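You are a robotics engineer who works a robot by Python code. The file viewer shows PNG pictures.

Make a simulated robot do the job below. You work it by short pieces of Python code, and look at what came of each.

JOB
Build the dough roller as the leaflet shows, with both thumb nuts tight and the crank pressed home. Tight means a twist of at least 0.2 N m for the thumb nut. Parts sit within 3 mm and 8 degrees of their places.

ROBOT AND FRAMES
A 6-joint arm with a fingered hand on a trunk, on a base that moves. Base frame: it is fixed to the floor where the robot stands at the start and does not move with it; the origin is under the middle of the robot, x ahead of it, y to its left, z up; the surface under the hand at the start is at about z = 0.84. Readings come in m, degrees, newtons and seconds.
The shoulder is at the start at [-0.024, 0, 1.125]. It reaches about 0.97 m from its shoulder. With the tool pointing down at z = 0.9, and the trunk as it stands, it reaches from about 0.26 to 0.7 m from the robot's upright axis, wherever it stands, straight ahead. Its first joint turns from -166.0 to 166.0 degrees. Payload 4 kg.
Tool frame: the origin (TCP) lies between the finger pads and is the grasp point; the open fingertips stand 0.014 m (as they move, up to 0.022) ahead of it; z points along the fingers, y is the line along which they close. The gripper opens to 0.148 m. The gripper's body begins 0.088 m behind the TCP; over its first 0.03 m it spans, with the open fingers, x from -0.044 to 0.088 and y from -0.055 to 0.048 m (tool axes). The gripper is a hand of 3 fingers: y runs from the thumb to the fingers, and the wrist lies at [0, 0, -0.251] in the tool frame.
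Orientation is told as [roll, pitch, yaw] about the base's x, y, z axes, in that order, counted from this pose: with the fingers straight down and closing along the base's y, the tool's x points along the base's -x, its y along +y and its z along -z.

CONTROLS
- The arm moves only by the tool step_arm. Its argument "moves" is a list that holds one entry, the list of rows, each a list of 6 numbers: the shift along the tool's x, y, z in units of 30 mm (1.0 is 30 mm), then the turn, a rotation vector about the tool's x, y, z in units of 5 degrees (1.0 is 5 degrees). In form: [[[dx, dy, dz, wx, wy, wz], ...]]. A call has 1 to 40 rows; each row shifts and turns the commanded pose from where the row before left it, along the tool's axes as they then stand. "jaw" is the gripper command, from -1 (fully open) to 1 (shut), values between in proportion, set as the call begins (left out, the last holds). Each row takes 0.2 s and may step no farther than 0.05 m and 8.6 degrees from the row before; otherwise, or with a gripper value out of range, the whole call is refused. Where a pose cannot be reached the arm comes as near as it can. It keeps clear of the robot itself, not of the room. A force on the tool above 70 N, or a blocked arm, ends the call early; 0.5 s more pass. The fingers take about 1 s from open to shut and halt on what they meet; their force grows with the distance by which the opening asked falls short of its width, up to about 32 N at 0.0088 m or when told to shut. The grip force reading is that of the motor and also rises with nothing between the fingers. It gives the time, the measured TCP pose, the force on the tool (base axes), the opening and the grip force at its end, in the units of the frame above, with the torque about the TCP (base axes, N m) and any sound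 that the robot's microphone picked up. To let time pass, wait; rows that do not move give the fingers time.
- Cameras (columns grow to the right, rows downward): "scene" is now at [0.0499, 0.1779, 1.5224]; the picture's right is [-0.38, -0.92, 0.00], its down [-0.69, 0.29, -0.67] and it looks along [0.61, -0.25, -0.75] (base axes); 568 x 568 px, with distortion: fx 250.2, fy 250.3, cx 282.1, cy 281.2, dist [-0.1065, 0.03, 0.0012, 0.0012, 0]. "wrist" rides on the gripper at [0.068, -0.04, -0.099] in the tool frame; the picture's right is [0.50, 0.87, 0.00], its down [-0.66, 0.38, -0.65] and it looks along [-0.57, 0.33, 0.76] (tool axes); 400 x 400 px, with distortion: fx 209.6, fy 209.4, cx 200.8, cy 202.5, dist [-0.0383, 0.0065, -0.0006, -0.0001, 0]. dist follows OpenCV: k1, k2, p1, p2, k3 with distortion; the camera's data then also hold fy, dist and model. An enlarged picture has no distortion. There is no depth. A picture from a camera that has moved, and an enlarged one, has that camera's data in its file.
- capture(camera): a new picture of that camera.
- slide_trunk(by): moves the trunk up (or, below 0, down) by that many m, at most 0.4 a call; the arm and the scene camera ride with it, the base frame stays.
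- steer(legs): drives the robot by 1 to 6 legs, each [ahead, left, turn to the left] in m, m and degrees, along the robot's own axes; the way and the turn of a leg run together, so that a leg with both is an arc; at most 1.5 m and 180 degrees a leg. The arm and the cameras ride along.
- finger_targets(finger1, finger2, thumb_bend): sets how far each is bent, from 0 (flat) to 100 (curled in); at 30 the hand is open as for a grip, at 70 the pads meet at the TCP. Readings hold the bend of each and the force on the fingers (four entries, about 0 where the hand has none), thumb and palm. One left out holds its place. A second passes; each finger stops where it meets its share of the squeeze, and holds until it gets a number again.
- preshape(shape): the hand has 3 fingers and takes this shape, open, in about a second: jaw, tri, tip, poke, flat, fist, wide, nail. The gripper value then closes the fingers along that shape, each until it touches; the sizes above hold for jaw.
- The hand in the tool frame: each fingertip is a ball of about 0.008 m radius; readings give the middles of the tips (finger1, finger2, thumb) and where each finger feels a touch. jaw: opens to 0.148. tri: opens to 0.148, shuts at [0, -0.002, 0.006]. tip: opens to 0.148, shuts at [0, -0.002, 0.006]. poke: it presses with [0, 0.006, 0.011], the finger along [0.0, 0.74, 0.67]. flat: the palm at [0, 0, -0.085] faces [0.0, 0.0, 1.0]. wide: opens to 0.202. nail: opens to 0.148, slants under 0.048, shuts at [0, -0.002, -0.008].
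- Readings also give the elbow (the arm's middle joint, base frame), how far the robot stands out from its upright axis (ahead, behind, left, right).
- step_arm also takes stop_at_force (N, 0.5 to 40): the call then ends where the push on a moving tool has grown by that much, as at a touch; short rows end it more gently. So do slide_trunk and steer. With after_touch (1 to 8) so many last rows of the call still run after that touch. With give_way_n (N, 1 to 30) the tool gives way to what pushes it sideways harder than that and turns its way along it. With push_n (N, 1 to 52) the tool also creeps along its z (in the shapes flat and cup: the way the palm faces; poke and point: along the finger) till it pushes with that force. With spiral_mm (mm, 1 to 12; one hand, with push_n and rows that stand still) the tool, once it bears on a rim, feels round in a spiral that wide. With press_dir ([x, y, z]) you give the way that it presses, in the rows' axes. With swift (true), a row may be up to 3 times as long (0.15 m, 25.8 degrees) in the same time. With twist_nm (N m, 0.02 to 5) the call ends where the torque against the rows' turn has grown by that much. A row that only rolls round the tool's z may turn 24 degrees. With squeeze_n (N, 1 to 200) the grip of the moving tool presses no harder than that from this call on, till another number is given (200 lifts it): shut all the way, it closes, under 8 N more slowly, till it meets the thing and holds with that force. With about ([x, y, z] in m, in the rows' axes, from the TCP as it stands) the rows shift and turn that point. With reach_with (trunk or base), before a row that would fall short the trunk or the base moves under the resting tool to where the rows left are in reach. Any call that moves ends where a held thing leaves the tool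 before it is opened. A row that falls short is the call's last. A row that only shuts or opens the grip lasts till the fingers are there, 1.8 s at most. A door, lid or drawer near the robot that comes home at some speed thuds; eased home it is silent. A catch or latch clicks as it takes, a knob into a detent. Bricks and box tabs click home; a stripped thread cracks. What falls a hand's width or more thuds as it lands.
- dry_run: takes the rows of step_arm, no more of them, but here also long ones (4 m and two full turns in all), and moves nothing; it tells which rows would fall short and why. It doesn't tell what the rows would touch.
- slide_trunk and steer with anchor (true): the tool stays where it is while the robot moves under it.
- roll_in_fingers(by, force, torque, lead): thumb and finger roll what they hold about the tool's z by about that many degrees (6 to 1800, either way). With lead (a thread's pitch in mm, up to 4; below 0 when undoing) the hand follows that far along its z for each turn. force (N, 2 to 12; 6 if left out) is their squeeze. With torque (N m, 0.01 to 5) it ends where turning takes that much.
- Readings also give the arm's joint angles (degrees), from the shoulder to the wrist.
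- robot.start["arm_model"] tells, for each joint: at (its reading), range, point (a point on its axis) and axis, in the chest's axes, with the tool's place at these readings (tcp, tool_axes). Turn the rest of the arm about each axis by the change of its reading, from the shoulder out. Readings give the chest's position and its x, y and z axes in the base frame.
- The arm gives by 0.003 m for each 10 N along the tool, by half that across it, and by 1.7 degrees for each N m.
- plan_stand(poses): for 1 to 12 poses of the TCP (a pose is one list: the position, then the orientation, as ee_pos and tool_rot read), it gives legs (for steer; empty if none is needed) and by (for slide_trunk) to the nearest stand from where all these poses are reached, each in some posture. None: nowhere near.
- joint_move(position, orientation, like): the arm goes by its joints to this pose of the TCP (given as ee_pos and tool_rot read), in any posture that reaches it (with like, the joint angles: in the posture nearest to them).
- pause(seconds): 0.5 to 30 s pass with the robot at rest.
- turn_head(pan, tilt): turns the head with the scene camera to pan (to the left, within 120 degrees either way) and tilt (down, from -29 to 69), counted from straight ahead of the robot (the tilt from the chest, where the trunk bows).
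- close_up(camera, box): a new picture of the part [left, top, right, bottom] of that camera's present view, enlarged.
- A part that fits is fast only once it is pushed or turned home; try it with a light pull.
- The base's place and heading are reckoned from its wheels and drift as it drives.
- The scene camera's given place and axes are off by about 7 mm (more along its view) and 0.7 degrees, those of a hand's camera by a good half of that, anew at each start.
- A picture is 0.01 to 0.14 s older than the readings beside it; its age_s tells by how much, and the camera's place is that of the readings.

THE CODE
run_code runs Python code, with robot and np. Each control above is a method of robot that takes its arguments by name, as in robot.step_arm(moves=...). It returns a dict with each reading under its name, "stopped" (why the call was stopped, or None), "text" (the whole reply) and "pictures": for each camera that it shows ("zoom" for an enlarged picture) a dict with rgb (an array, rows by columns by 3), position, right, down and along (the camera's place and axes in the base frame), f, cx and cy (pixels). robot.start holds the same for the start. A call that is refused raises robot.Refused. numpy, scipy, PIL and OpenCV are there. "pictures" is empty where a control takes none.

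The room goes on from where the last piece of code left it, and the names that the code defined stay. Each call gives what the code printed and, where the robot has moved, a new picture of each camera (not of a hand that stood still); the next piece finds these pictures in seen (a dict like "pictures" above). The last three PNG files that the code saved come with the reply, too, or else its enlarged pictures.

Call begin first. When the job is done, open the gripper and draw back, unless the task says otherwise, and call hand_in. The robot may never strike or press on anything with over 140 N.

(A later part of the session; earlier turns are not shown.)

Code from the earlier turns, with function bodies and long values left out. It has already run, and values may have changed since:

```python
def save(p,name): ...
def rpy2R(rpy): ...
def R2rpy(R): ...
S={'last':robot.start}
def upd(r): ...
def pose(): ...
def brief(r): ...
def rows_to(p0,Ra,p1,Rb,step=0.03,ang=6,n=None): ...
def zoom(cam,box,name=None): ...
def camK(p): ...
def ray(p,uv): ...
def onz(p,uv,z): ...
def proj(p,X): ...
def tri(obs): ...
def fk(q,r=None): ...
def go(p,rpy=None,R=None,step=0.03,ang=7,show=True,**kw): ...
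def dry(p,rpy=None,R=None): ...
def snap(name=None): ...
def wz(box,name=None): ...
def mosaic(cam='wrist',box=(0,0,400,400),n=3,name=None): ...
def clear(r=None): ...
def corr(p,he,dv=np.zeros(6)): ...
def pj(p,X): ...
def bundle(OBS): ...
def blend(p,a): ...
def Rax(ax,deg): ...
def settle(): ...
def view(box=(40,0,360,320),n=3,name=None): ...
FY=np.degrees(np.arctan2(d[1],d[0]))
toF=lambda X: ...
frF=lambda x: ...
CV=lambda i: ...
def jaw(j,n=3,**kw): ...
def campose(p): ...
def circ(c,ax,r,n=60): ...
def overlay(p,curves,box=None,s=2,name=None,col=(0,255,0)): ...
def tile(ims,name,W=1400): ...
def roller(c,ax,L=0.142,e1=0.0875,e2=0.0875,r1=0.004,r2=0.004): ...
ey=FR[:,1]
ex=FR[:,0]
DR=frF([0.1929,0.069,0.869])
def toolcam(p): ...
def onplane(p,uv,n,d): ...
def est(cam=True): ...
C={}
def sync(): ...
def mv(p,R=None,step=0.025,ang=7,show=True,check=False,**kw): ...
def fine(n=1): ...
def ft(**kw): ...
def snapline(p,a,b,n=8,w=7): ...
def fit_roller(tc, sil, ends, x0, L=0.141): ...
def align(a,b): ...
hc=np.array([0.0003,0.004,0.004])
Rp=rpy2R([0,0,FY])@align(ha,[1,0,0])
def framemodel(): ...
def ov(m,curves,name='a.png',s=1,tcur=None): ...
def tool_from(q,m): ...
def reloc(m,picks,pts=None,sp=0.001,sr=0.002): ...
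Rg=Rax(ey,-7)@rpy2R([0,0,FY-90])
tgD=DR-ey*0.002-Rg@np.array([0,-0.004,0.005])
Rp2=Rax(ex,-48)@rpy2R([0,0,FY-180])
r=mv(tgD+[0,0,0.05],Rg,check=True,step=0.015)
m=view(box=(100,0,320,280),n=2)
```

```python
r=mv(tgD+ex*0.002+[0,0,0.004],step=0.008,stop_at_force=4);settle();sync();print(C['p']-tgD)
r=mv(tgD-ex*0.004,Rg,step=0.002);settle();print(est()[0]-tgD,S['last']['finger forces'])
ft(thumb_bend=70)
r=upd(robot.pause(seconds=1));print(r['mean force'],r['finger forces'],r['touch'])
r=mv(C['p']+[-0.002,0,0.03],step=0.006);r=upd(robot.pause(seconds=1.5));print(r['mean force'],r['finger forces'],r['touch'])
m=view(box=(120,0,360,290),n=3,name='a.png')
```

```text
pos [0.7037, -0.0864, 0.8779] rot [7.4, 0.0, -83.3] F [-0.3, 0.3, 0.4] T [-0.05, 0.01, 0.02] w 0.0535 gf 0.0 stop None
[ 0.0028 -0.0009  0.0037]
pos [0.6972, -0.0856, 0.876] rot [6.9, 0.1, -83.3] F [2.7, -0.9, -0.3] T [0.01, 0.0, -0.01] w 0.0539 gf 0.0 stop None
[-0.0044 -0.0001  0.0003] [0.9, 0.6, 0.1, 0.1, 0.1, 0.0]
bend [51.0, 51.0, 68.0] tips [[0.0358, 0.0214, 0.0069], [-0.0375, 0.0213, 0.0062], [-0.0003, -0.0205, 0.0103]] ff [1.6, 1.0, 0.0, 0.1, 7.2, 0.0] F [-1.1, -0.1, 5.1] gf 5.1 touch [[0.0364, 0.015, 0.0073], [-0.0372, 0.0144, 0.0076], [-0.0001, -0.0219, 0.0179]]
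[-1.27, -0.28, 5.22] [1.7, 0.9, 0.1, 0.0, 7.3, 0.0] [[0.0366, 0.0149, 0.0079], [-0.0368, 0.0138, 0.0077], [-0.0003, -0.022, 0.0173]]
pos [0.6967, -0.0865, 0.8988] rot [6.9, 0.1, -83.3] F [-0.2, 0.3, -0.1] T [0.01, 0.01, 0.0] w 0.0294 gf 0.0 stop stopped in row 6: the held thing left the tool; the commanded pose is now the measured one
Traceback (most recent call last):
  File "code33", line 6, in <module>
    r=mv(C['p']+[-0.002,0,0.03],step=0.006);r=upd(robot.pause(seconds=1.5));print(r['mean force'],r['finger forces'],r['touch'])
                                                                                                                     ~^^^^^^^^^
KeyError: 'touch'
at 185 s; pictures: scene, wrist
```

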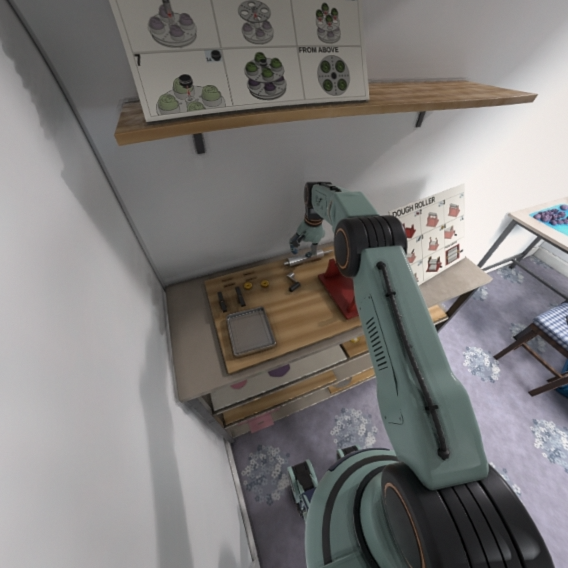

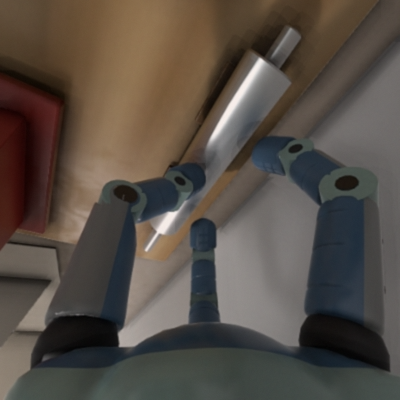

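```python
ft(finger1=52,finger2=52,thumb_bend=55)
m=view(box=(100,0,320,280),n=2);ov(m,roller(DR,ey,L=0.141,e2=0.1155,r1=0.005,r2=0.005));
Rg=Rax(ey,-4.5)@rpy2R([0,0,FY-90])
tgD=DR-ey*0.002-Rg@np.array([0,-0.004,0.0065]);print(tgD)
dry(tgD+ex*0.002+[0,0,0.025],R=Rg);dry(tgD+ex*0.002,R=Rg)
```

```text
bend [52.0, 52.0, 55.0] tips [[0.0363, 0.0213, 0.006], [-0.0357, 0.0194, 0.0062], [-0.0002, -0.0352, 0.0056]] ff [0.0, 0.0, 0.0, 0.0, 0.0, 0.0] F [0.0, 0.1, -0.4] gf 0.1 touch None
view 19 [ 0.6966 -0.0865  0.8988] [6.9, 0.1, -83.3]
[ 0.7018 -0.0857  0.8758]
every row is in reach
fingertips at the last pose, as now bent (base frame): [[0.72, -0.047, 0.896], [0.727, -0.118, 0.896], [0.668, -0.089, 0.891]]
every row is in reach
fingertips at the last pose, as now bent (base frame): [[0.72, -0.047, 0.871], [0.727, -0.118, 0.871], [0.668, -0.089, 0.866]]
at 187 s; pictures: scene, wrist, a.png
```

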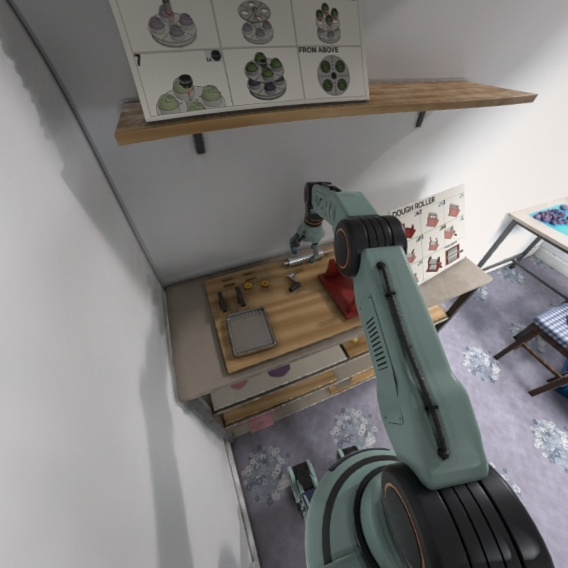

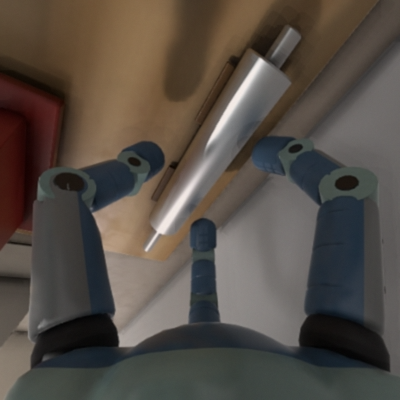

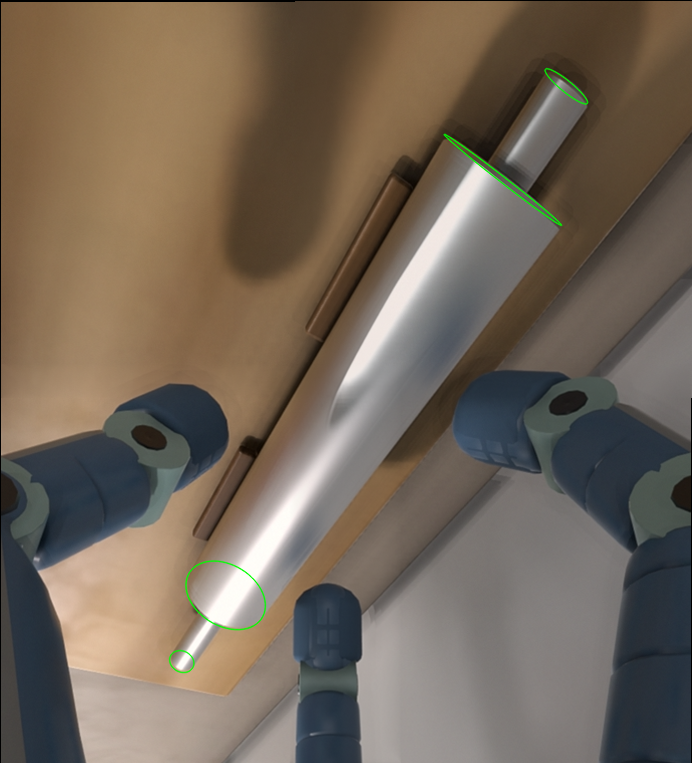

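```python
sync();r=mv(tgD+ex*0.002+[0,0,0.025],Rg,step=0.005)
r=mv(tgD+ex*0.002+[0,0,0.003],step=0.006,stop_at_force=4);settle();sync();print(C['p']-tgD)
r=mv(tgD-ex*0.002+[0,0,0.0005],Rg,step=0.002);settle();print(est()[0]-tgD,S['last']['finger forces'])
ft(thumb_bend=61);ft(thumb_bend=65);ft(thumb_bend=69)
r=upd(robot.pause(seconds=1));print(r['mean force'],r['finger forces'],r.get('touch'))
```

```text
pos [0.7028, -0.0855, 0.9013] rot [4.3, 0.0, -83.4] F [0.4, 0.4, 0.6] T [-0.03, 0.0, -0.03] w 0.052 gf 0.0 stop None
pos [0.703, -0.0854, 0.8787] rot [4.3, 0.1, -83.4] F [0.3, 0.4, 0.0] T [0.04, -0.01, 0.01] w 0.052 gf 0.1 stop None
[ 0.0011 -0.      0.0027]
pos [0.7011, -0.0864, 0.8763] rot [4.3, 0.1, -83.4] F [0.7, -0.4, -0.2] T [0.01, 0.02, 0.0] w 0.052 gf 0.0 stop None
[-0.0012 -0.0009  0.0013] [0.0, 0.1, 0.1, 0.1, 0.1, 0.0]
bend [52.0, 52.0, 61.0] tips [[0.0363, 0.0213, 0.006], [-0.0357, 0.0194, 0.0062], [0.0006, -0.025, 0.0061]] ff [0.0, 0.1, 0.1, 0.0, 0.0, 0.1] F [0.3, -0.4, 0.1] gf 0.1 touch None
bend [52.0, 52.0, 64.0] tips [[0.0361, 0.0219, 0.0049], [-0.0357, 0.0222, 0.0044], [-0.0008, -0.0187, 0.0059]] ff [5.5, 5.5, 0.1, 0.0, 14.9, 0.0] F [-3.1, -0.1, 1.4] gf 12.6 touch [[0.036, 0.0161, 0.0051], [-0.0358, 0.0164, 0.0057], [0.0003, -0.0149, 0.006]]
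bend [52.0, 52.0, 68.0] tips [[0.0354, 0.0196, 0.0067], [-0.0367, 0.0201, 0.0057], [-0.0001, -0.0213, 0.0107]] ff [2.8, 2.2, 0.0, 0.0, 7.3, 0.0] F [-3.0, -0.9, 3.3] gf 6.0 touch [[0.0352, 0.0143, 0.0052], [-0.0356, 0.0145, 0.0061], [-0.0003, -0.0144, 0.0111]]
[-2.57, -0.62, 3.51] [2.9, 2.4, 0.1, 0.0, 7.1, 0.0] [[0.0356, 0.0131, 0.0058], [-0.0363, 0.0127, 0.0056], [0.0003, -0.0157, 0.0111]]
at 195 s; pictures: scene, wrist
```

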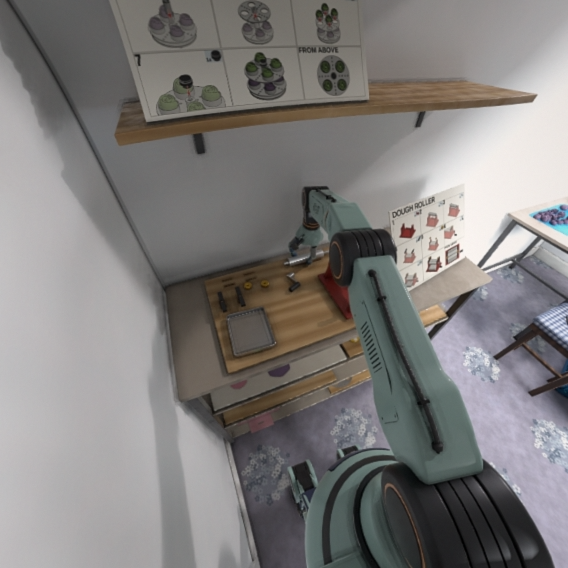

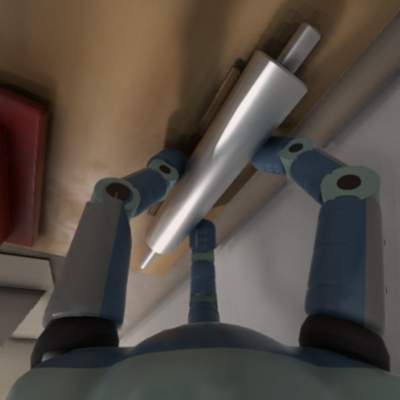

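```python
ft(thumb_bend=60);ft(thumb_bend=63);ft(thumb_bend=65.5)
r=upd(robot.pause(seconds=2));print(r['mean force'],r['finger forces'],r.get('touch'),r['fingertips'])
```

```text
bend [52.0, 52.0, 60.0] tips [[0.0362, 0.0211, 0.0062], [-0.0361, 0.0205, 0.0061], [-0.0002, -0.0286, 0.007]] ff [0.0, 0.1, 0.1, 0.0, 0.0, 0.0] F [-0.8, 0.1, -0.4] gf 0.0 touch None
bend [52.0, 52.0, 63.0] tips [[0.0363, 0.022, 0.0059], [-0.0344, 0.0223, 0.0058], [-0.0002, -0.0202, 0.0059]] ff [1.4, 1.7, 0.0, 0.0, 5.9, 0.1] F [-2.1, -0.8, 0.1] gf 4.8 touch [[0.0363, 0.014, 0.0059], [-0.035, 0.0147, 0.0061], [-0.0004, -0.0139, 0.0052]]
bend [51.0, 51.0, 65.0] tips [[0.0352, 0.0231, 0.0088], [-0.0365, 0.0224, 0.0079], [0.0006, -0.0166, 0.0052]] ff [4.8, 5.8, 0.0, 0.1, 16.0, 0.0] F [-6.9, -0.6, 3.0] gf 13.7 touch [[0.0363, 0.0172, 0.0077], [-0.0355, 0.0168, 0.0086], [0.0005, -0.0116, 0.0065]]
[-5.8, -0.36, 3.03] [4.7, 5.9, 0.0, 0.1, 15.9, 0.0] [[0.035, 0.017, 0.008], [-0.0362, 0.0167, 0.0079], [-0.0002, -0.0124, 0.0057]] [[0.0352, 0.0231, 0.0088], [-0.0365, 0.0224, 0.0079], [0.0006, -0.0166, 0.0052]]
at 200 s; pictures: scene, wrist
```

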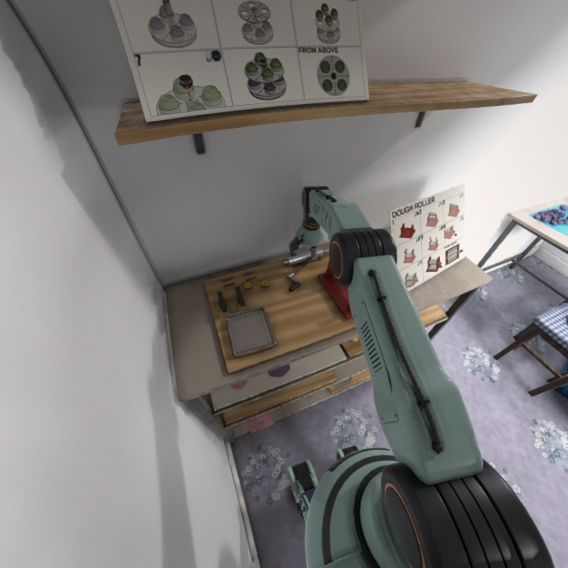

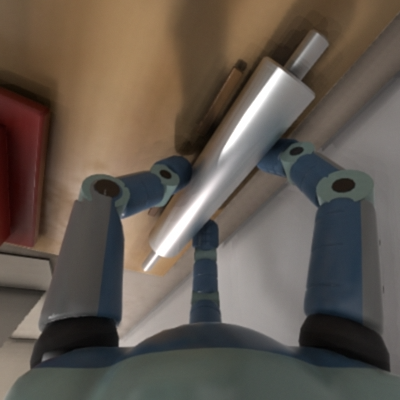

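```python
r=mv(C['p']+ex*0.002+[0,0,0.006],step=0.002);r=upd(robot.pause(seconds=1));print(r['mean force'],r['finger forces'],r.get('touch'),r['fingertips'])
ft(thumb_bend=66.5)
r=upd(robot.pause(seconds=1));print(r['mean force'],r['finger forces'],r.get('touch'),r['fingertips'])
```

```text
pos [0.7016, -0.0854, 0.8834] rot [4.8, 0.0, -83.3] F [-0.4, 1.0, -1.1] T [-0.04, -0.04, 0.03] w 0.0433 gf 3.2 stop None
[-2.46, -0.46, 1.28] [2.0, 4.8, 0.0, 0.0, 9.0, 0.0] [[0.0342, 0.0169, 0.0077], [-0.0331, 0.0171, 0.0075], [0.0001, -0.0121, 0.0068]] [[0.0341, 0.0232, 0.0057], [-0.0335, 0.0231, 0.0071], [0.0001, -0.0172, 0.0066]]
bend [49.0, 49.0, 66.0] tips [[0.0386, 0.0249, 0.0084], [-0.0383, 0.0258, 0.0072], [0.0006, -0.0134, 0.0051]] ff [5.5, 5.5, 0.1, 0.0, 14.5, 0.1] F [-3.6, 0.3, 3.8] gf 13.0 touch [[0.0392, 0.0189, 0.008], [-0.0388, 0.0217, 0.008], [-0.0008, -0.0081, 0.0075]]
[-3.28, -0.96, 3.35] [5.5, 5.6, 0.0, 0.0, 14.5, 0.1] [[0.0389, 0.0184, 0.008], [-0.0394, 0.0209, 0.0082], [-0.0001, -0.0084, 0.0068]] [[0.0386, 0.0249, 0.0084], [-0.0383, 0.0258, 0.0072], [0.0006, -0.0134, 0.0051]]
at 204 s; pictures: scene, wrist
```

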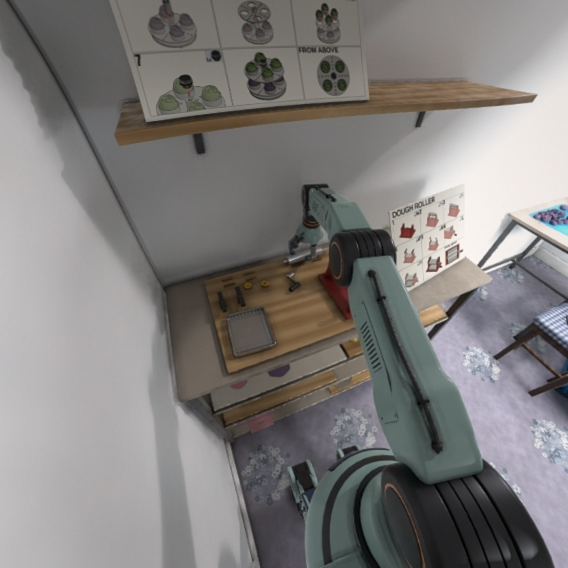

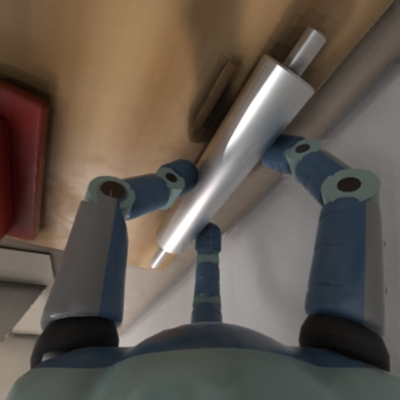

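```python
r=mv(C['p']-ex*0.005,step=0.002);r=upd(robot.pause(seconds=0.5));print(r['mean force'],r['finger forces'],r.get('touch'),r['fingertips'])
r=mv(C['p']-ex*0.004+[0,0,-0.002],step=0.002);r=upd(robot.pause(seconds=0.5));print(r['mean force'],r['finger forces'],r.get('touch'),r['fingertips'])
m=view(box=(100,0,340,280),n=2);ov(m,roller(DR,ey,L=0.141,e2=0.1155,r1=0.005,r2=0.005));
```

```text
pos [0.6972, -0.086, 0.8819] rot [4.8, -0.2, -83.2] F [-0.1, 0.1, 0.7] T [0.01, -0.01, 0.03] w 0.0374 gf 7.8 stop None
[-3.96, 0.06, 3.18] [2.4, 1.3, 0.1, 0.0, 10.2, 0.1] [[0.0372, 0.0216, 0.0085], [-0.0385, 0.0224, 0.0094], [0.0004, -0.0034, 0.0065]] [[0.0369, 0.0279, 0.0071], [-0.0383, 0.028, 0.0068], [0.0004, -0.0089, 0.003]]
pos [0.6947, -0.0864, 0.8816] rot [5.1, -0.1, -83.3] F [5.8, -0.6, 3.0] T [-0.01, -0.1, -0.04] w 0.0388 gf 6.0 stop None
[-0.92, 0.03, 4.19] [3.6, 2.8, 0.0, 0.0, 10.9, 0.0] [[0.0352, 0.0209, 0.0077], [-0.0366, 0.0212, 0.0092], [0.0002, -0.0069, 0.0079]] [[0.0351, 0.0271, 0.0074], [-0.0367, 0.027, 0.007], [0.0, -0.0127, 0.0055]]
view 20 [ 0.694  -0.0879  0.8811] [5.0, -0.2, -83.3]
at 208 s; pictures: scene, wrist, a.png
```

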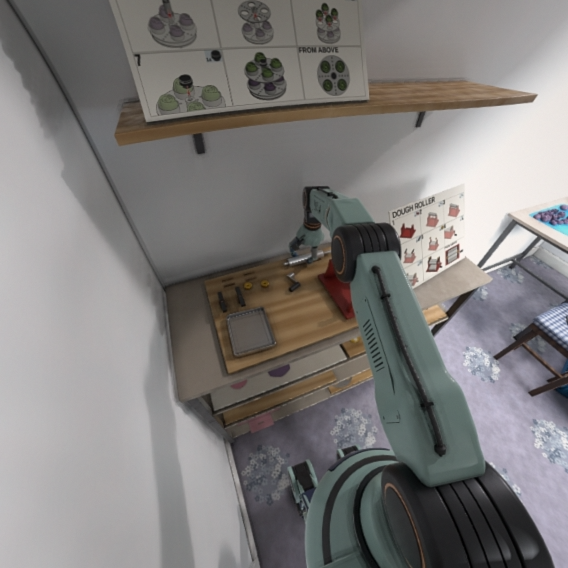

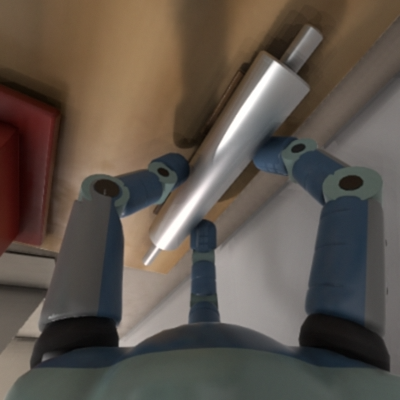

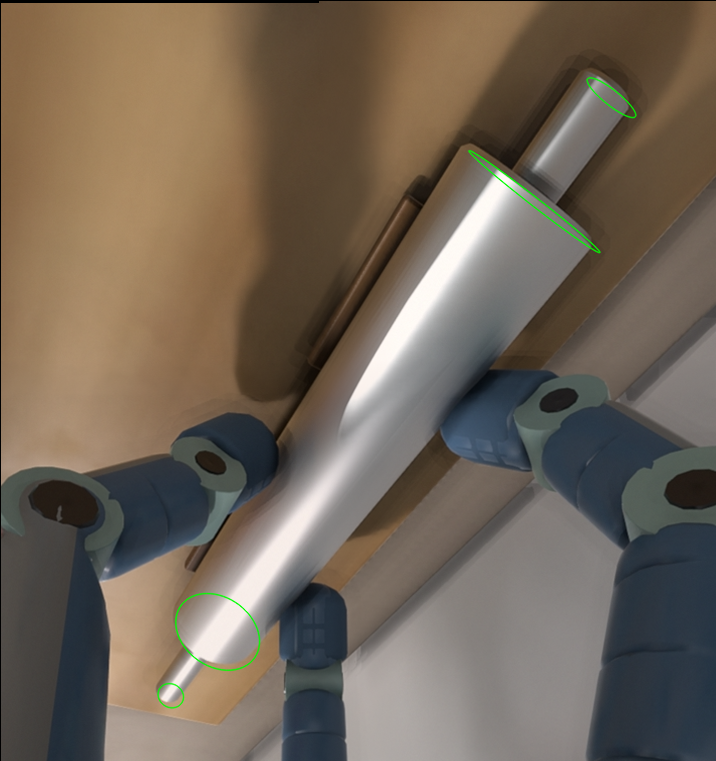

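```python
ft(finger1=47,finger2=47,thumb_bend=56)
Rg=Rax(ey,-4)@rpy2R([0,0,FY-90])
tgD=DR-ey*0.0015-Rg@np.array([0,0.0,0.003]);print(tgD)
sync();r=mv(tgD+ex*0.003+[0,0,0.008],Rg,step=0.002)
r=mv(tgD+ex*0.003,step=0.002,stop_at_force=3);settle();sync();print(C['p']-tgD)
r=mv(tgD,Rg,step=0.002);settle();print(est()[0]-tgD,S['last']['finger forces'])
ft(finger1=52,finger2=52,thumb_bend=62);ft(thumb_bend=66)
r=upd(robot.pause(seconds=1));print(r['mean force'],r['finger forces'],r.get('touch'),r['fingertips'])
```

```text
bend [47.0, 47.0, 56.0] tips [[0.0436, 0.0251, 0.0057], [-0.0436, 0.0241, 0.0055], [0.0001, -0.0341, 0.0059]] ff [0.0, 0.0, 0.0, 0.1, 0.0, 0.0] F [-0.9, 0.6, 0.1] gf 0.1 touch None
[ 0.6981 -0.0856  0.872 ]
pos [0.6999, -0.0859, 0.8795] rot [3.9, 0.2, -83.3] F [-0.5, 0.1, -0.2] T [0.0, 0.0, 0.02] w 0.059 gf 0.0 stop None
pos [0.7019, -0.0861, 0.8734] rot [3.9, 0.2, -83.3] F [0.3, 0.1, 0.2] T [0.03, 0.04, 0.01] w 0.059 gf 0.0 stop None
[ 0.0037 -0.0004  0.0008]
pos [0.6975, -0.0845, 0.8706] rot [4.2, -0.3, -83.3] F [-0.9, -0.4, -0.6] T [-0.02, 0.04, 0.01] w 0.0585 gf 0.2 stop None
[-0.0004 -0.0001 -0.0008] [0.0, 0.1, 0.0, 0.1, 0.4, 0.0]
bend [53.0, 52.0, 59.0] tips [[0.035, 0.0191, 0.006], [-0.0364, 0.0185, 0.0059], [0.0002, -0.0239, 0.0031]] ff [2.4, 2.3, 0.0, 0.0, 0.5, 0.0] F [4.3, 0.2, -0.1] gf 2.4 touch [[0.0367, 0.0148, 0.0116], [-0.0377, 0.0152, 0.0129], [-0.0004, -0.0166, 0.0018]]
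bend [52.0, 52.0, 66.0] tips [[0.0355, 0.0216, 0.0053], [-0.0363, 0.0215, 0.0064], [0.0001, -0.0195, 0.007]] ff [7.2, 6.2, 0.0, 0.0, 17.8, 0.0] F [1.0, 1.0, 0.2] gf 15.8 touch [[0.0357, 0.0171, 0.0039], [-0.0374, 0.0164, 0.004], [-0.0002, -0.0149, 0.0078]]
[1.94, 0.27, -0.19] [7.6, 6.4, 0.1, 0.0, 12.7, 0.0] [[0.0368, 0.015, 0.0056], [-0.0364, 0.0149, 0.0064], [0.0, -0.0158, 0.0058]] [[0.0346, 0.0202, 0.006], [-0.0361, 0.0199, 0.007], [-0.0004, -0.0201, 0.0055]]
at 217 s; pictures: scene, wrist
```

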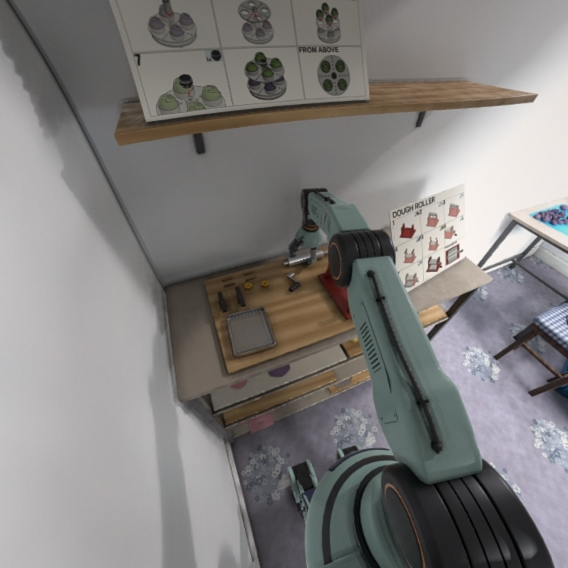

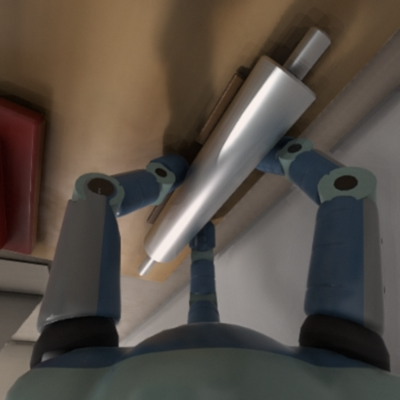

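```python
def st(t=1):
    r=upd(robot.pause(seconds=t));print('F',r['mean force'],'T',r['ft_torque'],'ff',r['finger forces'],'touch',r.get('touch'),'tips',r['fingertips'],r['bend']);return r
r=mv(C['p']+[0,0,0.006],step=0.002);st(1.5);st(2);
```

```text
pos [0.6967, -0.0855, 0.8757] rot [4.2, -0.5, -83.3] F [-0.5, 0.3, -3.1] T [0.02, -0.02, 0.0] w 0.038 gf 13.4 stop None
F [0.09, -0.11, -3.08] T [-0.02, -0.03, -0.01] ff [7.0, 6.1, 0.1, 0.1, 13.7, 0.1] touch [[0.0365, 0.0146, 0.0038], [-0.0377, 0.0133, 0.0038], [0.0001, -0.0154, 0.0052]] tips [[0.0349, 0.0188, 0.0056], [-0.0357, 0.0189, 0.0069], [-0.0004, -0.0201, 0.0055]] [53.0, 52.0, 64.0]
F [0.16, 0.02, -2.89] T [0.02, 0.0, 0.02] ff [7.0, 6.0, 0.1, 0.1, 13.8, 0.1] touch [[0.0357, 0.014, 0.0039], [-0.0371, 0.0139, 0.0041], [0.0002, -0.0147, 0.0055]] tips [[0.0349, 0.0188, 0.0056], [-0.0357, 0.0189, 0.0069], [-0.0004, -0.0201, 0.0055]] [53.0, 52.0, 64.0]
at 221 s; pictures: scene, wrist
```

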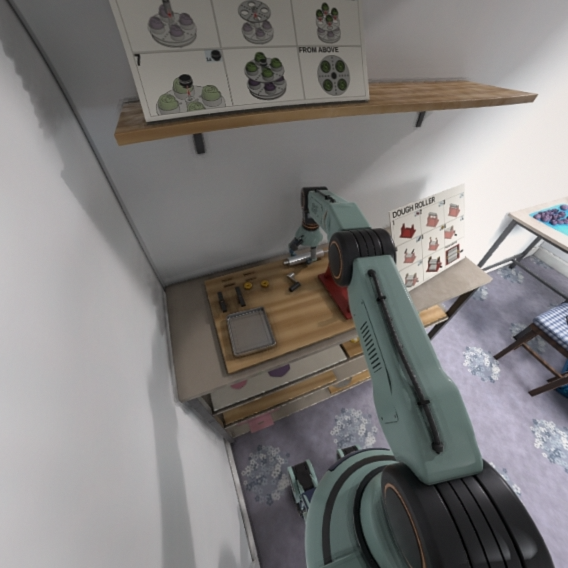

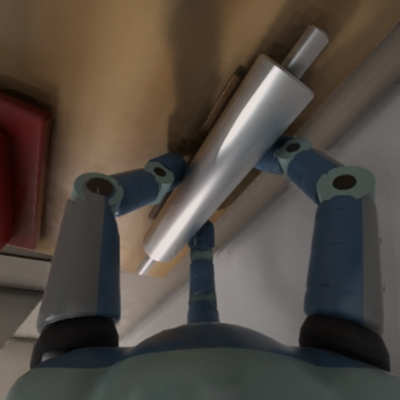

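```python
r=mv(C['p']+[0,0,0.025],step=0.005);
r=mv([0.675,-0.05,0.99],Rax(ey,-4)@rpy2R([0,0,FY-90]),step=0.012,check=True);st();print(clear())
m=view(box=(120,0,360,290),n=3);hc=np.array([0.0015,-0.0005,0.002]);ov(m,[],tcur=roller(hc,[1,0,0],L=0.141,e2=0.1155,r1=0.005,r2=0.005));
```

```text
pos [0.6982, -0.0843, 0.9033] rot [4.2, -0.5, -83.3] F [1.4, -0.5, -3.7] T [0.02, -0.02, 0.02] w 0.038 gf 13.5 stop None
pos [0.6735, -0.0488, 0.9899] rot [4.2, -0.5, -83.3] F [-0.2, -0.8, -3.4] T [0.03, -0.03, -0.01] w 0.0379 gf 13.3 stop None
F [0.24, 0.09, -3.04] T [0.0, 0.03, -0.02] ff [7.0, 5.9, 0.0, 0.0, 13.7, 0.0] touch [[0.036, 0.0141, 0.0043], [-0.0372, 0.014, 0.0046], [0.0002, -0.0146, 0.0062]] tips [[0.0349, 0.0188, 0.0056], [-0.0357, 0.0189, 0.0069], [-0.0004, -0.0201, 0.0055]] [53.0, 52.0, 64.0]
0.048
view 21 [ 0.6738 -0.0492  0.9897] [4.2, -0.5, -83.3]
at 226 s; pictures: scene, wrist, a.png
```

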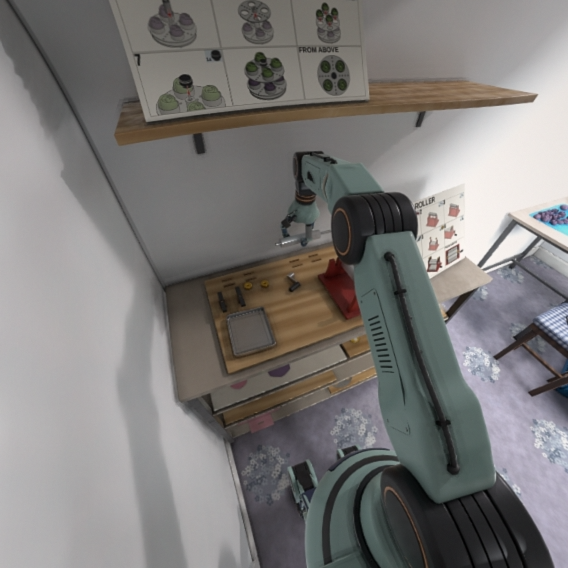

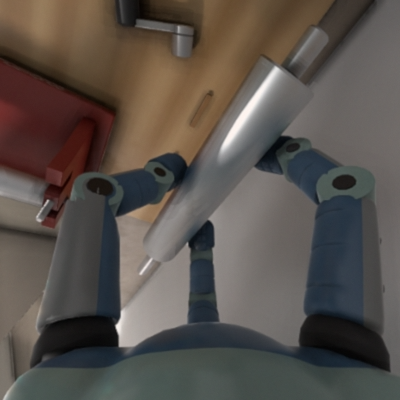

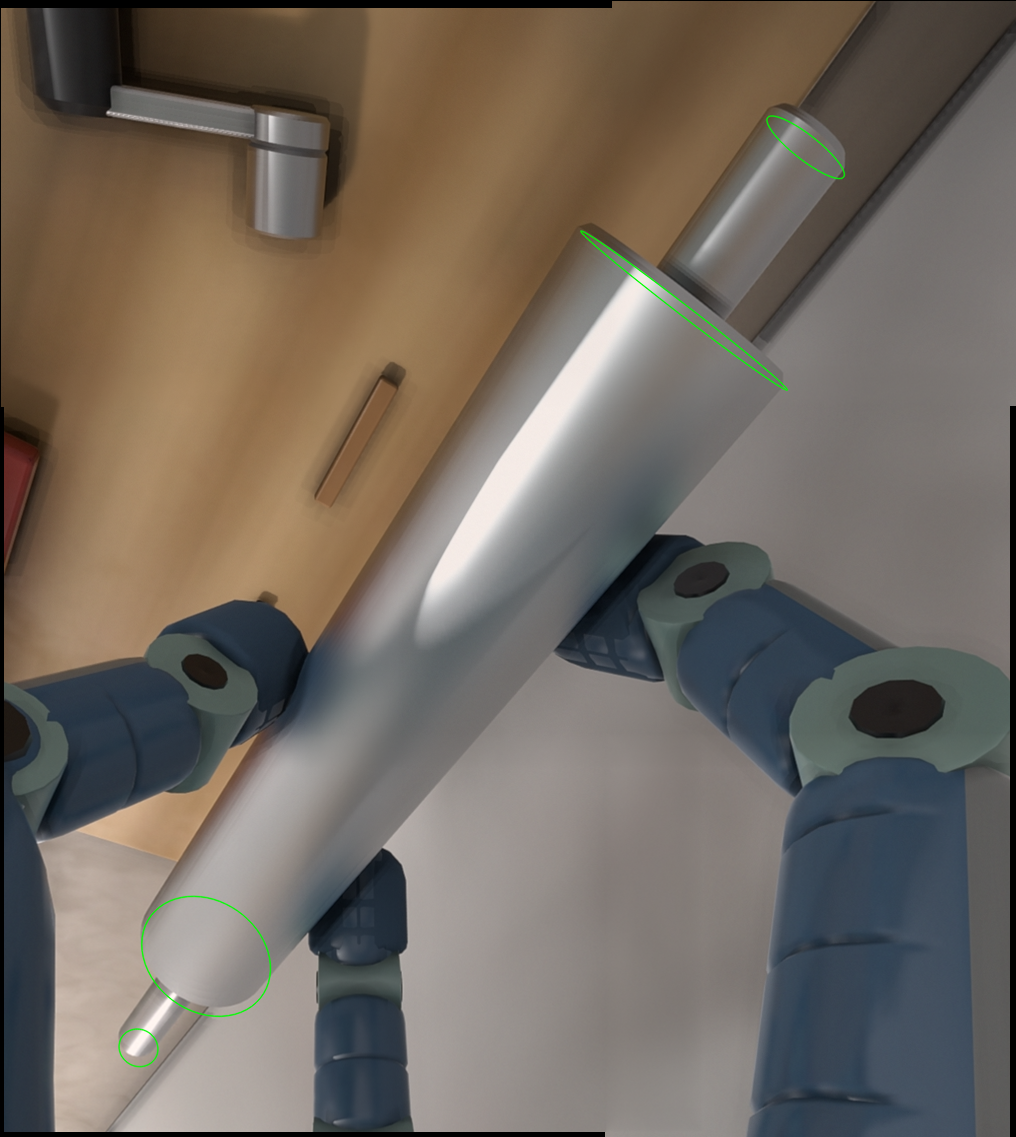

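```python
tc=toolcam(m)
sil=[(u,0.015) for u in snapline(m,(570,242),(330,618),10,5)+snapline(m,(240,760),(155,897),4,5)+snapline(m,(772,400),(665,523),4,5)+snapline(m,(545,660),(395,833),5,5)]
sil+=[(u,0.005) for u in snapline(m,(757,124),(675,243),4,5)+snapline(m,(835,180),(740,298),4,5)]
ends=[((145,945),-0.0695,0.015),((170,990),-0.0695,0.015),((215,1006),-0.0695,0.015),((581,227),0.0695,0.015),((783,386),0.0695,0.015),((770,107),0.0865,0.005),((845,167),0.0865,0.005),((135,1058),-0.115,0.005)]
hc,ha=fit_roller(tc,sil,ends,[0.002,0,0.002,0,0]);print(hc,ha)
r=mv([0.56,-0.02,1.005],rpy2R([0,0,FY-120]),step=0.012,ang=5,check=True)
r=mv([0.50,-0.05,1.005],rpy2R([0,0,FY-180]),step=0.012,ang=5,check=True)
Rp2=Rax(ex,-48)@rpy2R([0,0,FY-180])@align(ha,[1,0,0])
r=mv(frF([0,0.10,1.0]),Rp2,step=0.012,ang=4,check=True);st();print(r['joint angles'])
m=view(box=(120,0,360,290),n=3);ov(m,framemodel(),tcur=roller(hc,ha,L=0.141,e2=0.1155,r1=0.005,r2=0.005));
```

```text
res [-0.1 -0.   0.  -0.1 -0.1  0.  -0.2 -0.1 -0.3 -0.2 -0.4 -0.2 -0.3 -0.2 -0.4 -0.4 -0.4 -0.4 -0.4 -0.6 -0.8 -0.7 -0.6 -0.  -0.  -0.   0.   0.3  0.3  0.   0.3
  3.1  1.4  0.2  0.2  2.   0.6  1.9  0.3]
[ 0.0029 -0.0014  0.0024] [ 1.      0.0039 -0.0048]
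pos [0.5587, -0.018, 1.0034] rot [0.0, 0.0, -113.3] F [-1.3, 0.8, -3.7] T [-0.01, 0.0, 0.01] w 0.0378 gf 13.2 stop None
pos [0.4984, -0.0495, 1.0034] rot [0.2, 0.1, -173.6] F [-0.5, 0.4, -3.8] T [0.0, 0.0, -0.01] w 0.0375 gf 12.8 stop None
pos [0.503, -0.0745, 0.9997] rot [48.0, -0.5, -173.6] F [-0.5, 0.2, -3.3] T [-0.01, 0.0, 0.03] w 0.0367 gf 13.8 stop None
F [-0.12, 0.23, -3.01] T [0.01, 0.01, 0.03] ff [6.4, 5.6, 0.1, 0.1, 14.5, 0.0] touch [[0.0342, 0.0125, 0.0044], [-0.0365, 0.0134, 0.0053], [-0.0002, -0.0158, 0.0061]] tips [[0.0341, 0.0189, 0.0056], [-0.0357, 0.0175, 0.0074], [-0.0004, -0.021, 0.0058]] [53.0, 52.0, 63.0]
[-12.6, 30.3, 0.0, 100.3, -56.8, 64.8, 132.5]
view 22 [ 0.503  -0.0749  0.9999] [48.0, -0.5, -173.5]
at 236 s; pictures: scene, wrist, a.png
```

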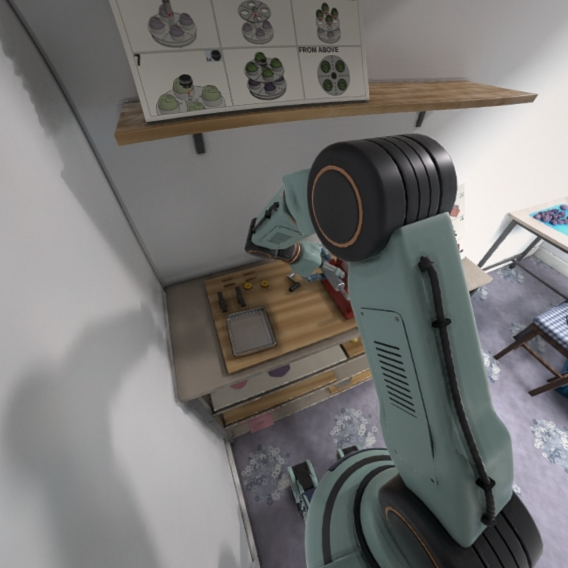

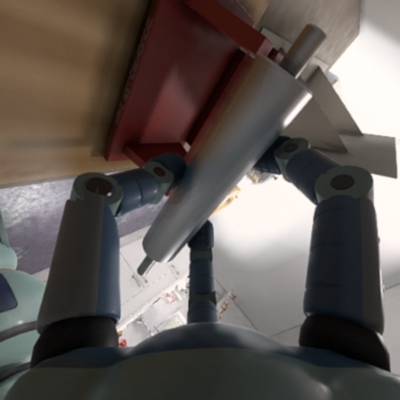

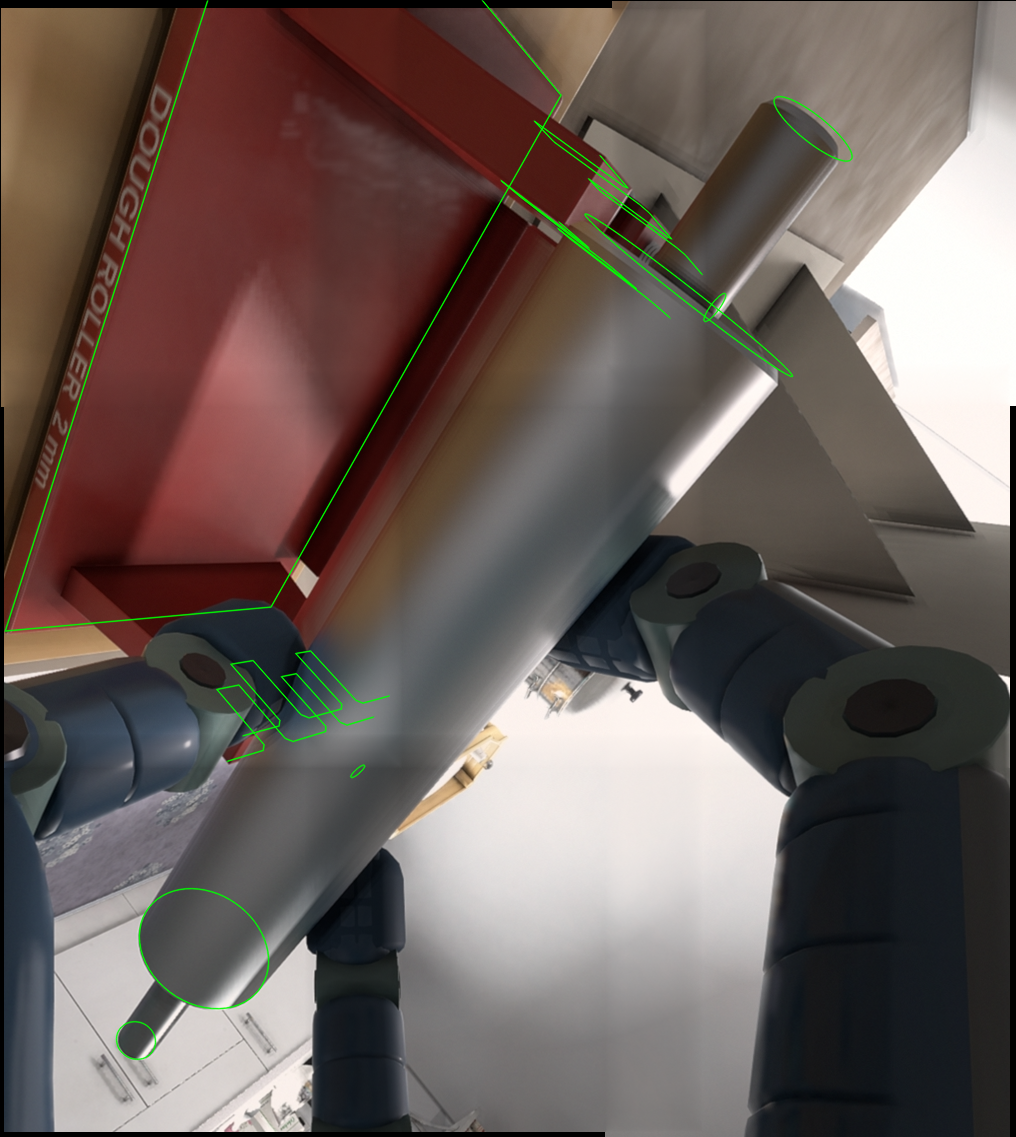

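```python
tc=toolcam(m)
sil=[(u,0.015) for u in snapline(m,(555,252),(330,608),8,5)+snapline(m,(215,790),(155,888),4,5)+snapline(m,(768,392),(665,513),4,5)+snapline(m,(535,662),(395,824),5,5)]
sil+=[(u,0.005) for u in snapline(m,(748,120),(690,202),4,5)+snapline(m,(828,175),(735,292),4,5)]
ends=[((141,940),-0.0695,0.015),((166,988),-0.0695,0.015),((215,1007),-0.0695,0.015),((572,226),0.0695,0.015),((777,381),0.0695,0.015),((761,104),0.0865,0.005),((838,162),0.0865,0.005),((135,1058),-0.115,0.005)]
hc,ha=fit_roller(tc,sil,ends,[0.002,0,0.002,0,0]);print(hc,ha)
Rp2=Rax(ex,-48)@rpy2R([0,0,FY-180])@align(ha,[1,0,0])
r=mv(frF([0,0.016,1.0])-Rp2@hc,Rp2,step=0.012,check=True)
r=mv(frF([0,0.016,0.968])-Rp2@hc,Rp2,step=0.006,stop_at_force=3);fine();st()
m=view(box=(120,0,360,290),n=3);ov(m,framemodel(),tcur=roller(hc,ha,L=0.141,e2=0.1155,r1=0.005,r2=0.005));
```

```text
res [-0.4 -0.4 -0.2 -0.2 -0.3 -0.1 -0.1 -0.1 -0.3 -0.3 -0.4 -0.   0.3  0.3  0.4  0.3  0.2 -1.2 -1.5 -0.3 -0.5 -0.5 -0.6 -0.3 -0.4 -1.6 -1.6 -4.9 -5.7  0.7  1.
  0.5  0.8  0.4  0.3  2.7  0.2]
[ 0.0025 -0.0019  0.0021] [ 1.     -0.004  -0.0081]
pos [0.5084, -0.1583, 1.0034] rot [48.1, 0.0, -173.6] F [0.6, 0.9, -3.6] T [0.0, -0.01, 0.02] w 0.0367 gf 13.5 stop None
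pos [0.5096, -0.1588, 0.9692] rot [48.1, 0.0, -173.6] F [0.7, 0.2, -3.9] T [0.01, 0.01, 0.0] w 0.0367 gf 13.2 stop None
err [-1.8  0.6 -1. ] [-0.07 -0.15  0.14]
F [0.01, -0.23, -3.27] T [0.0, 0.0, 0.0] ff [6.4, 5.6, 0.0, 0.0, 14.5, 0.0] touch [[0.034, 0.0123, 0.0056], [-0.0357, 0.0125, 0.005], [0.0005, -0.0157, 0.0065]] tips [[0.0341, 0.0189, 0.0056], [-0.0357, 0.0175, 0.0074], [-0.0004, -0.021, 0.0058]] [53.0, 52.0, 63.0]
view 23 [ 0.5114 -0.158   0.9715] [48.0, 0.1, -174.2]
at 242 s; pictures: scene, wrist, a.png
```

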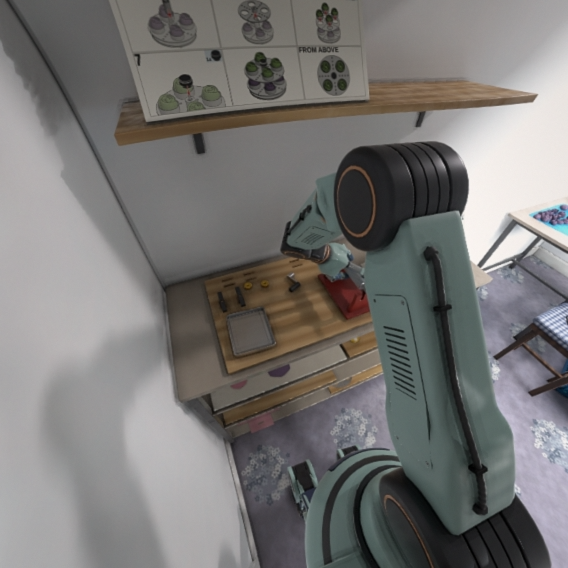

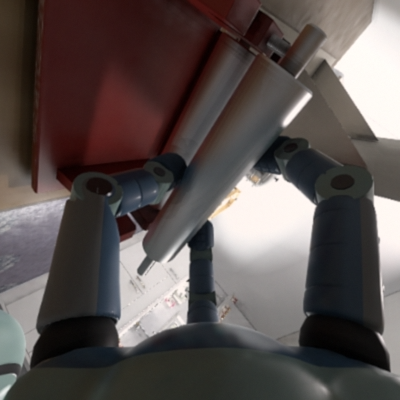

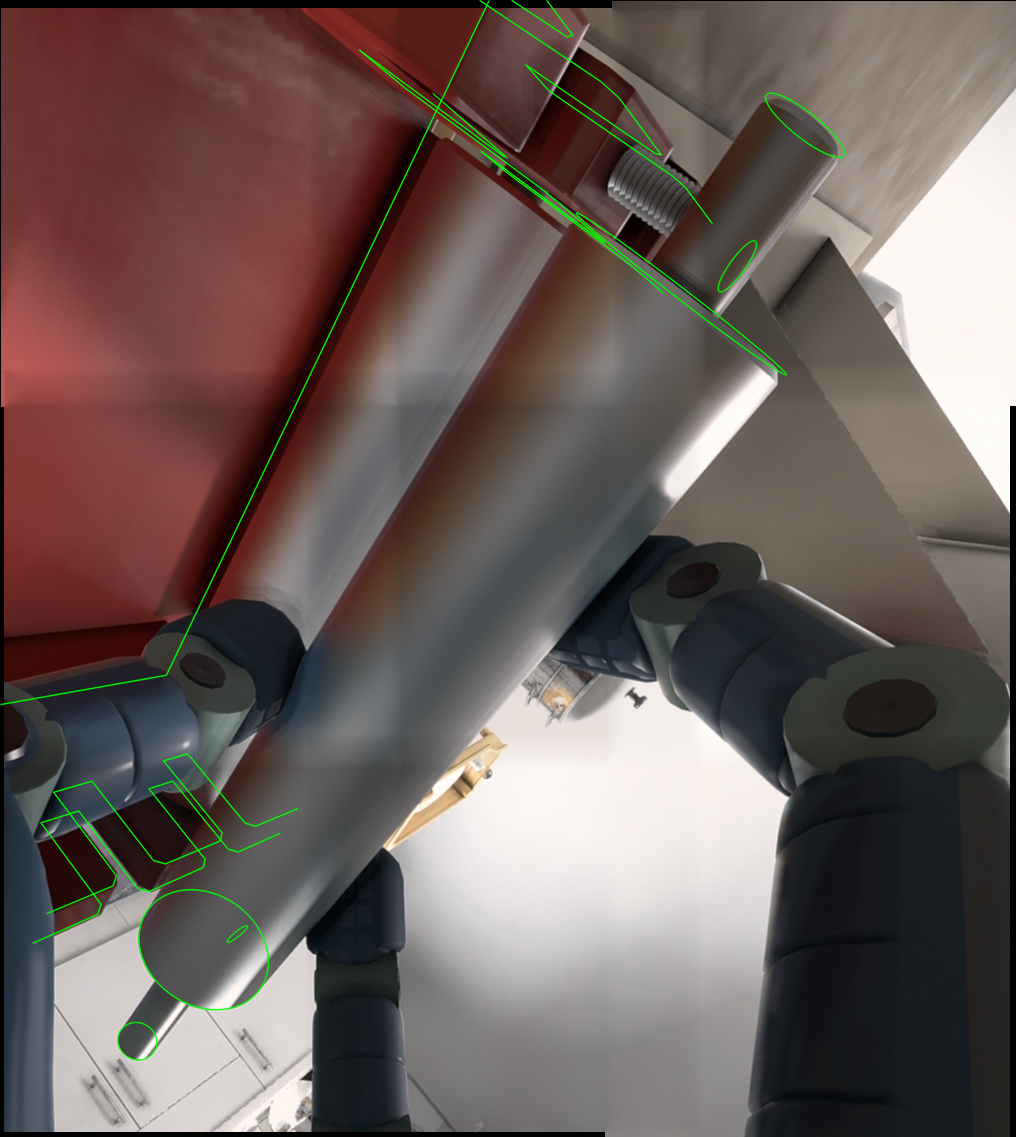

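```python
def pins():
    p,R=est();c=p+R@hc;a=R@ha;print('near',toF(c-0.078*a)*1000,'far',toF(c+0.078*a)*1000);return toF(c),a
c,a=pins()
sync();r=mv(frF([0,0.016,0.952])-Rp2@hc,Rp2,step=0.003,stop_at_force=3);settle();c,a=pins()
zoom('wrist',[200,0,360,160],'a.png');zoom('wrist',[100,180,200,280],'b.png');
```

```text
near [-77.2756  16.3922 968.1165] far [ 78.7203  15.3165 968.4789]
pos [0.5104, -0.1584, 0.9544] rot [48.0, -0.4, -173.9] F [0.3, -0.1, -2.8] T [0.01, 0.0, -0.04] w 0.0367 gf 12.5 stop None
near [-77.7114  16.3171 952.2725] far [ 78.2872  16.1243 951.6331]
at 244 s; pictures: scene, wrist, a.png, b.png
```

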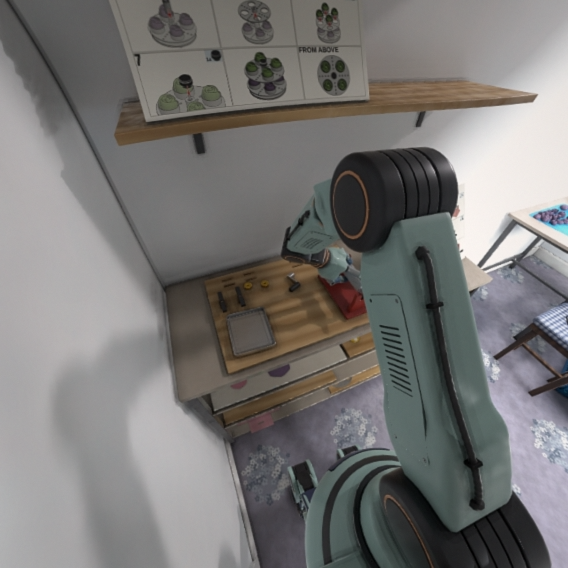

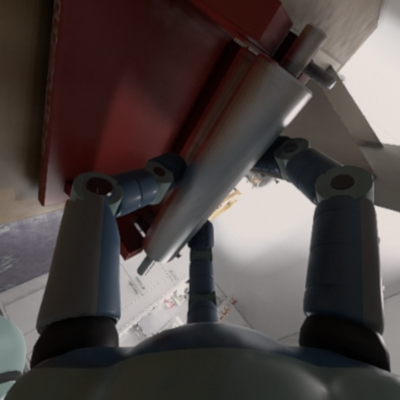

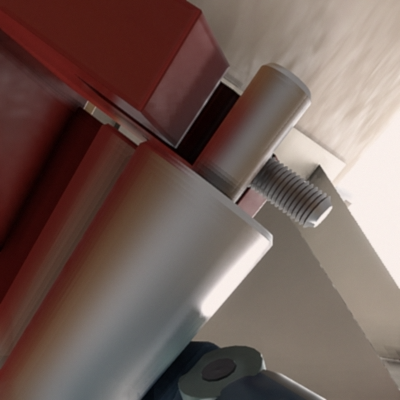

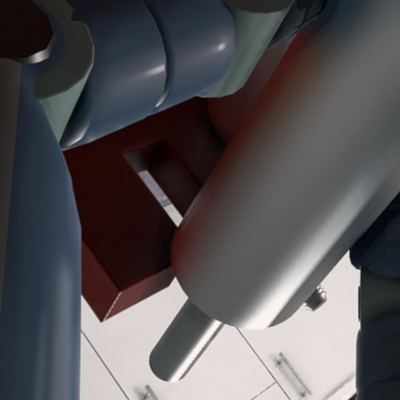

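```python
r=mv(C['p']+[0,0,-0.017],step=0.002,stop_at_force=3);st();c,a=pins()
if not r['stopped']:
    r=mv(C['p']+[0,0,-0.015],step=0.0015,stop_at_force=3);st();c,a=pins()
zoom('wrist',[200,0,360,160],'a.png');zoom('wrist',[100,160,240,300],'b.png');
```

```text
pos [0.509, -0.1583, 0.9367] rot [48.0, -0.4, -173.9] F [-0.7, 0.1, -2.1] T [0.02, -0.01, 0.02] w 0.0366 gf 13.5 stop None
F [-0.16, 0.12, -3.02] T [0.0, -0.02, -0.01] ff [6.4, 5.5, 0.0, 0.0, 14.6, 0.0] touch [[0.0333, 0.0111, 0.0057], [-0.0363, 0.0135, 0.0042], [0.0, -0.0164, 0.0062]] tips [[0.0341, 0.0189, 0.0056], [-0.0357, 0.0175, 0.0074], [-0.0004, -0.021, 0.0058]] [53.0, 52.0, 63.0]
near [-78.3914  16.3932 935.1532] far [ 77.6072  16.2482 934.4956]
pos [0.5094, -0.1585, 0.9337] rot [48.0, -0.3, -173.9] F [0.7, 1.2, -2.2] T [-0.01, -0.01, 0.05] w 0.0367 gf 13.7 stop stopped in row 6: the force on the tool changed by as much as was asked; the commanded pose now lies on the row's line, as far along as the tool got
F [-0.27, 0.26, -2.58] T [-0.01, -0.01, -0.02] ff [7.3, 5.5, 0.1, 0.0, 14.6, 0.0] touch [[0.034, 0.0127, 0.0059], [-0.0357, 0.0134, 0.0042], [0.0003, -0.0163, 0.0059]] tips [[0.0341, 0.0189, 0.0056], [-0.0357, 0.0175, 0.0074], [-0.0004, -0.021, 0.0058]] [53.0, 52.0, 63.0]
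near [-77.9726  16.5912 931.2656] far [ 78.0268  16.4255 930.8599]
at 250 s; pictures: scene, wrist, a.png, b.png
```

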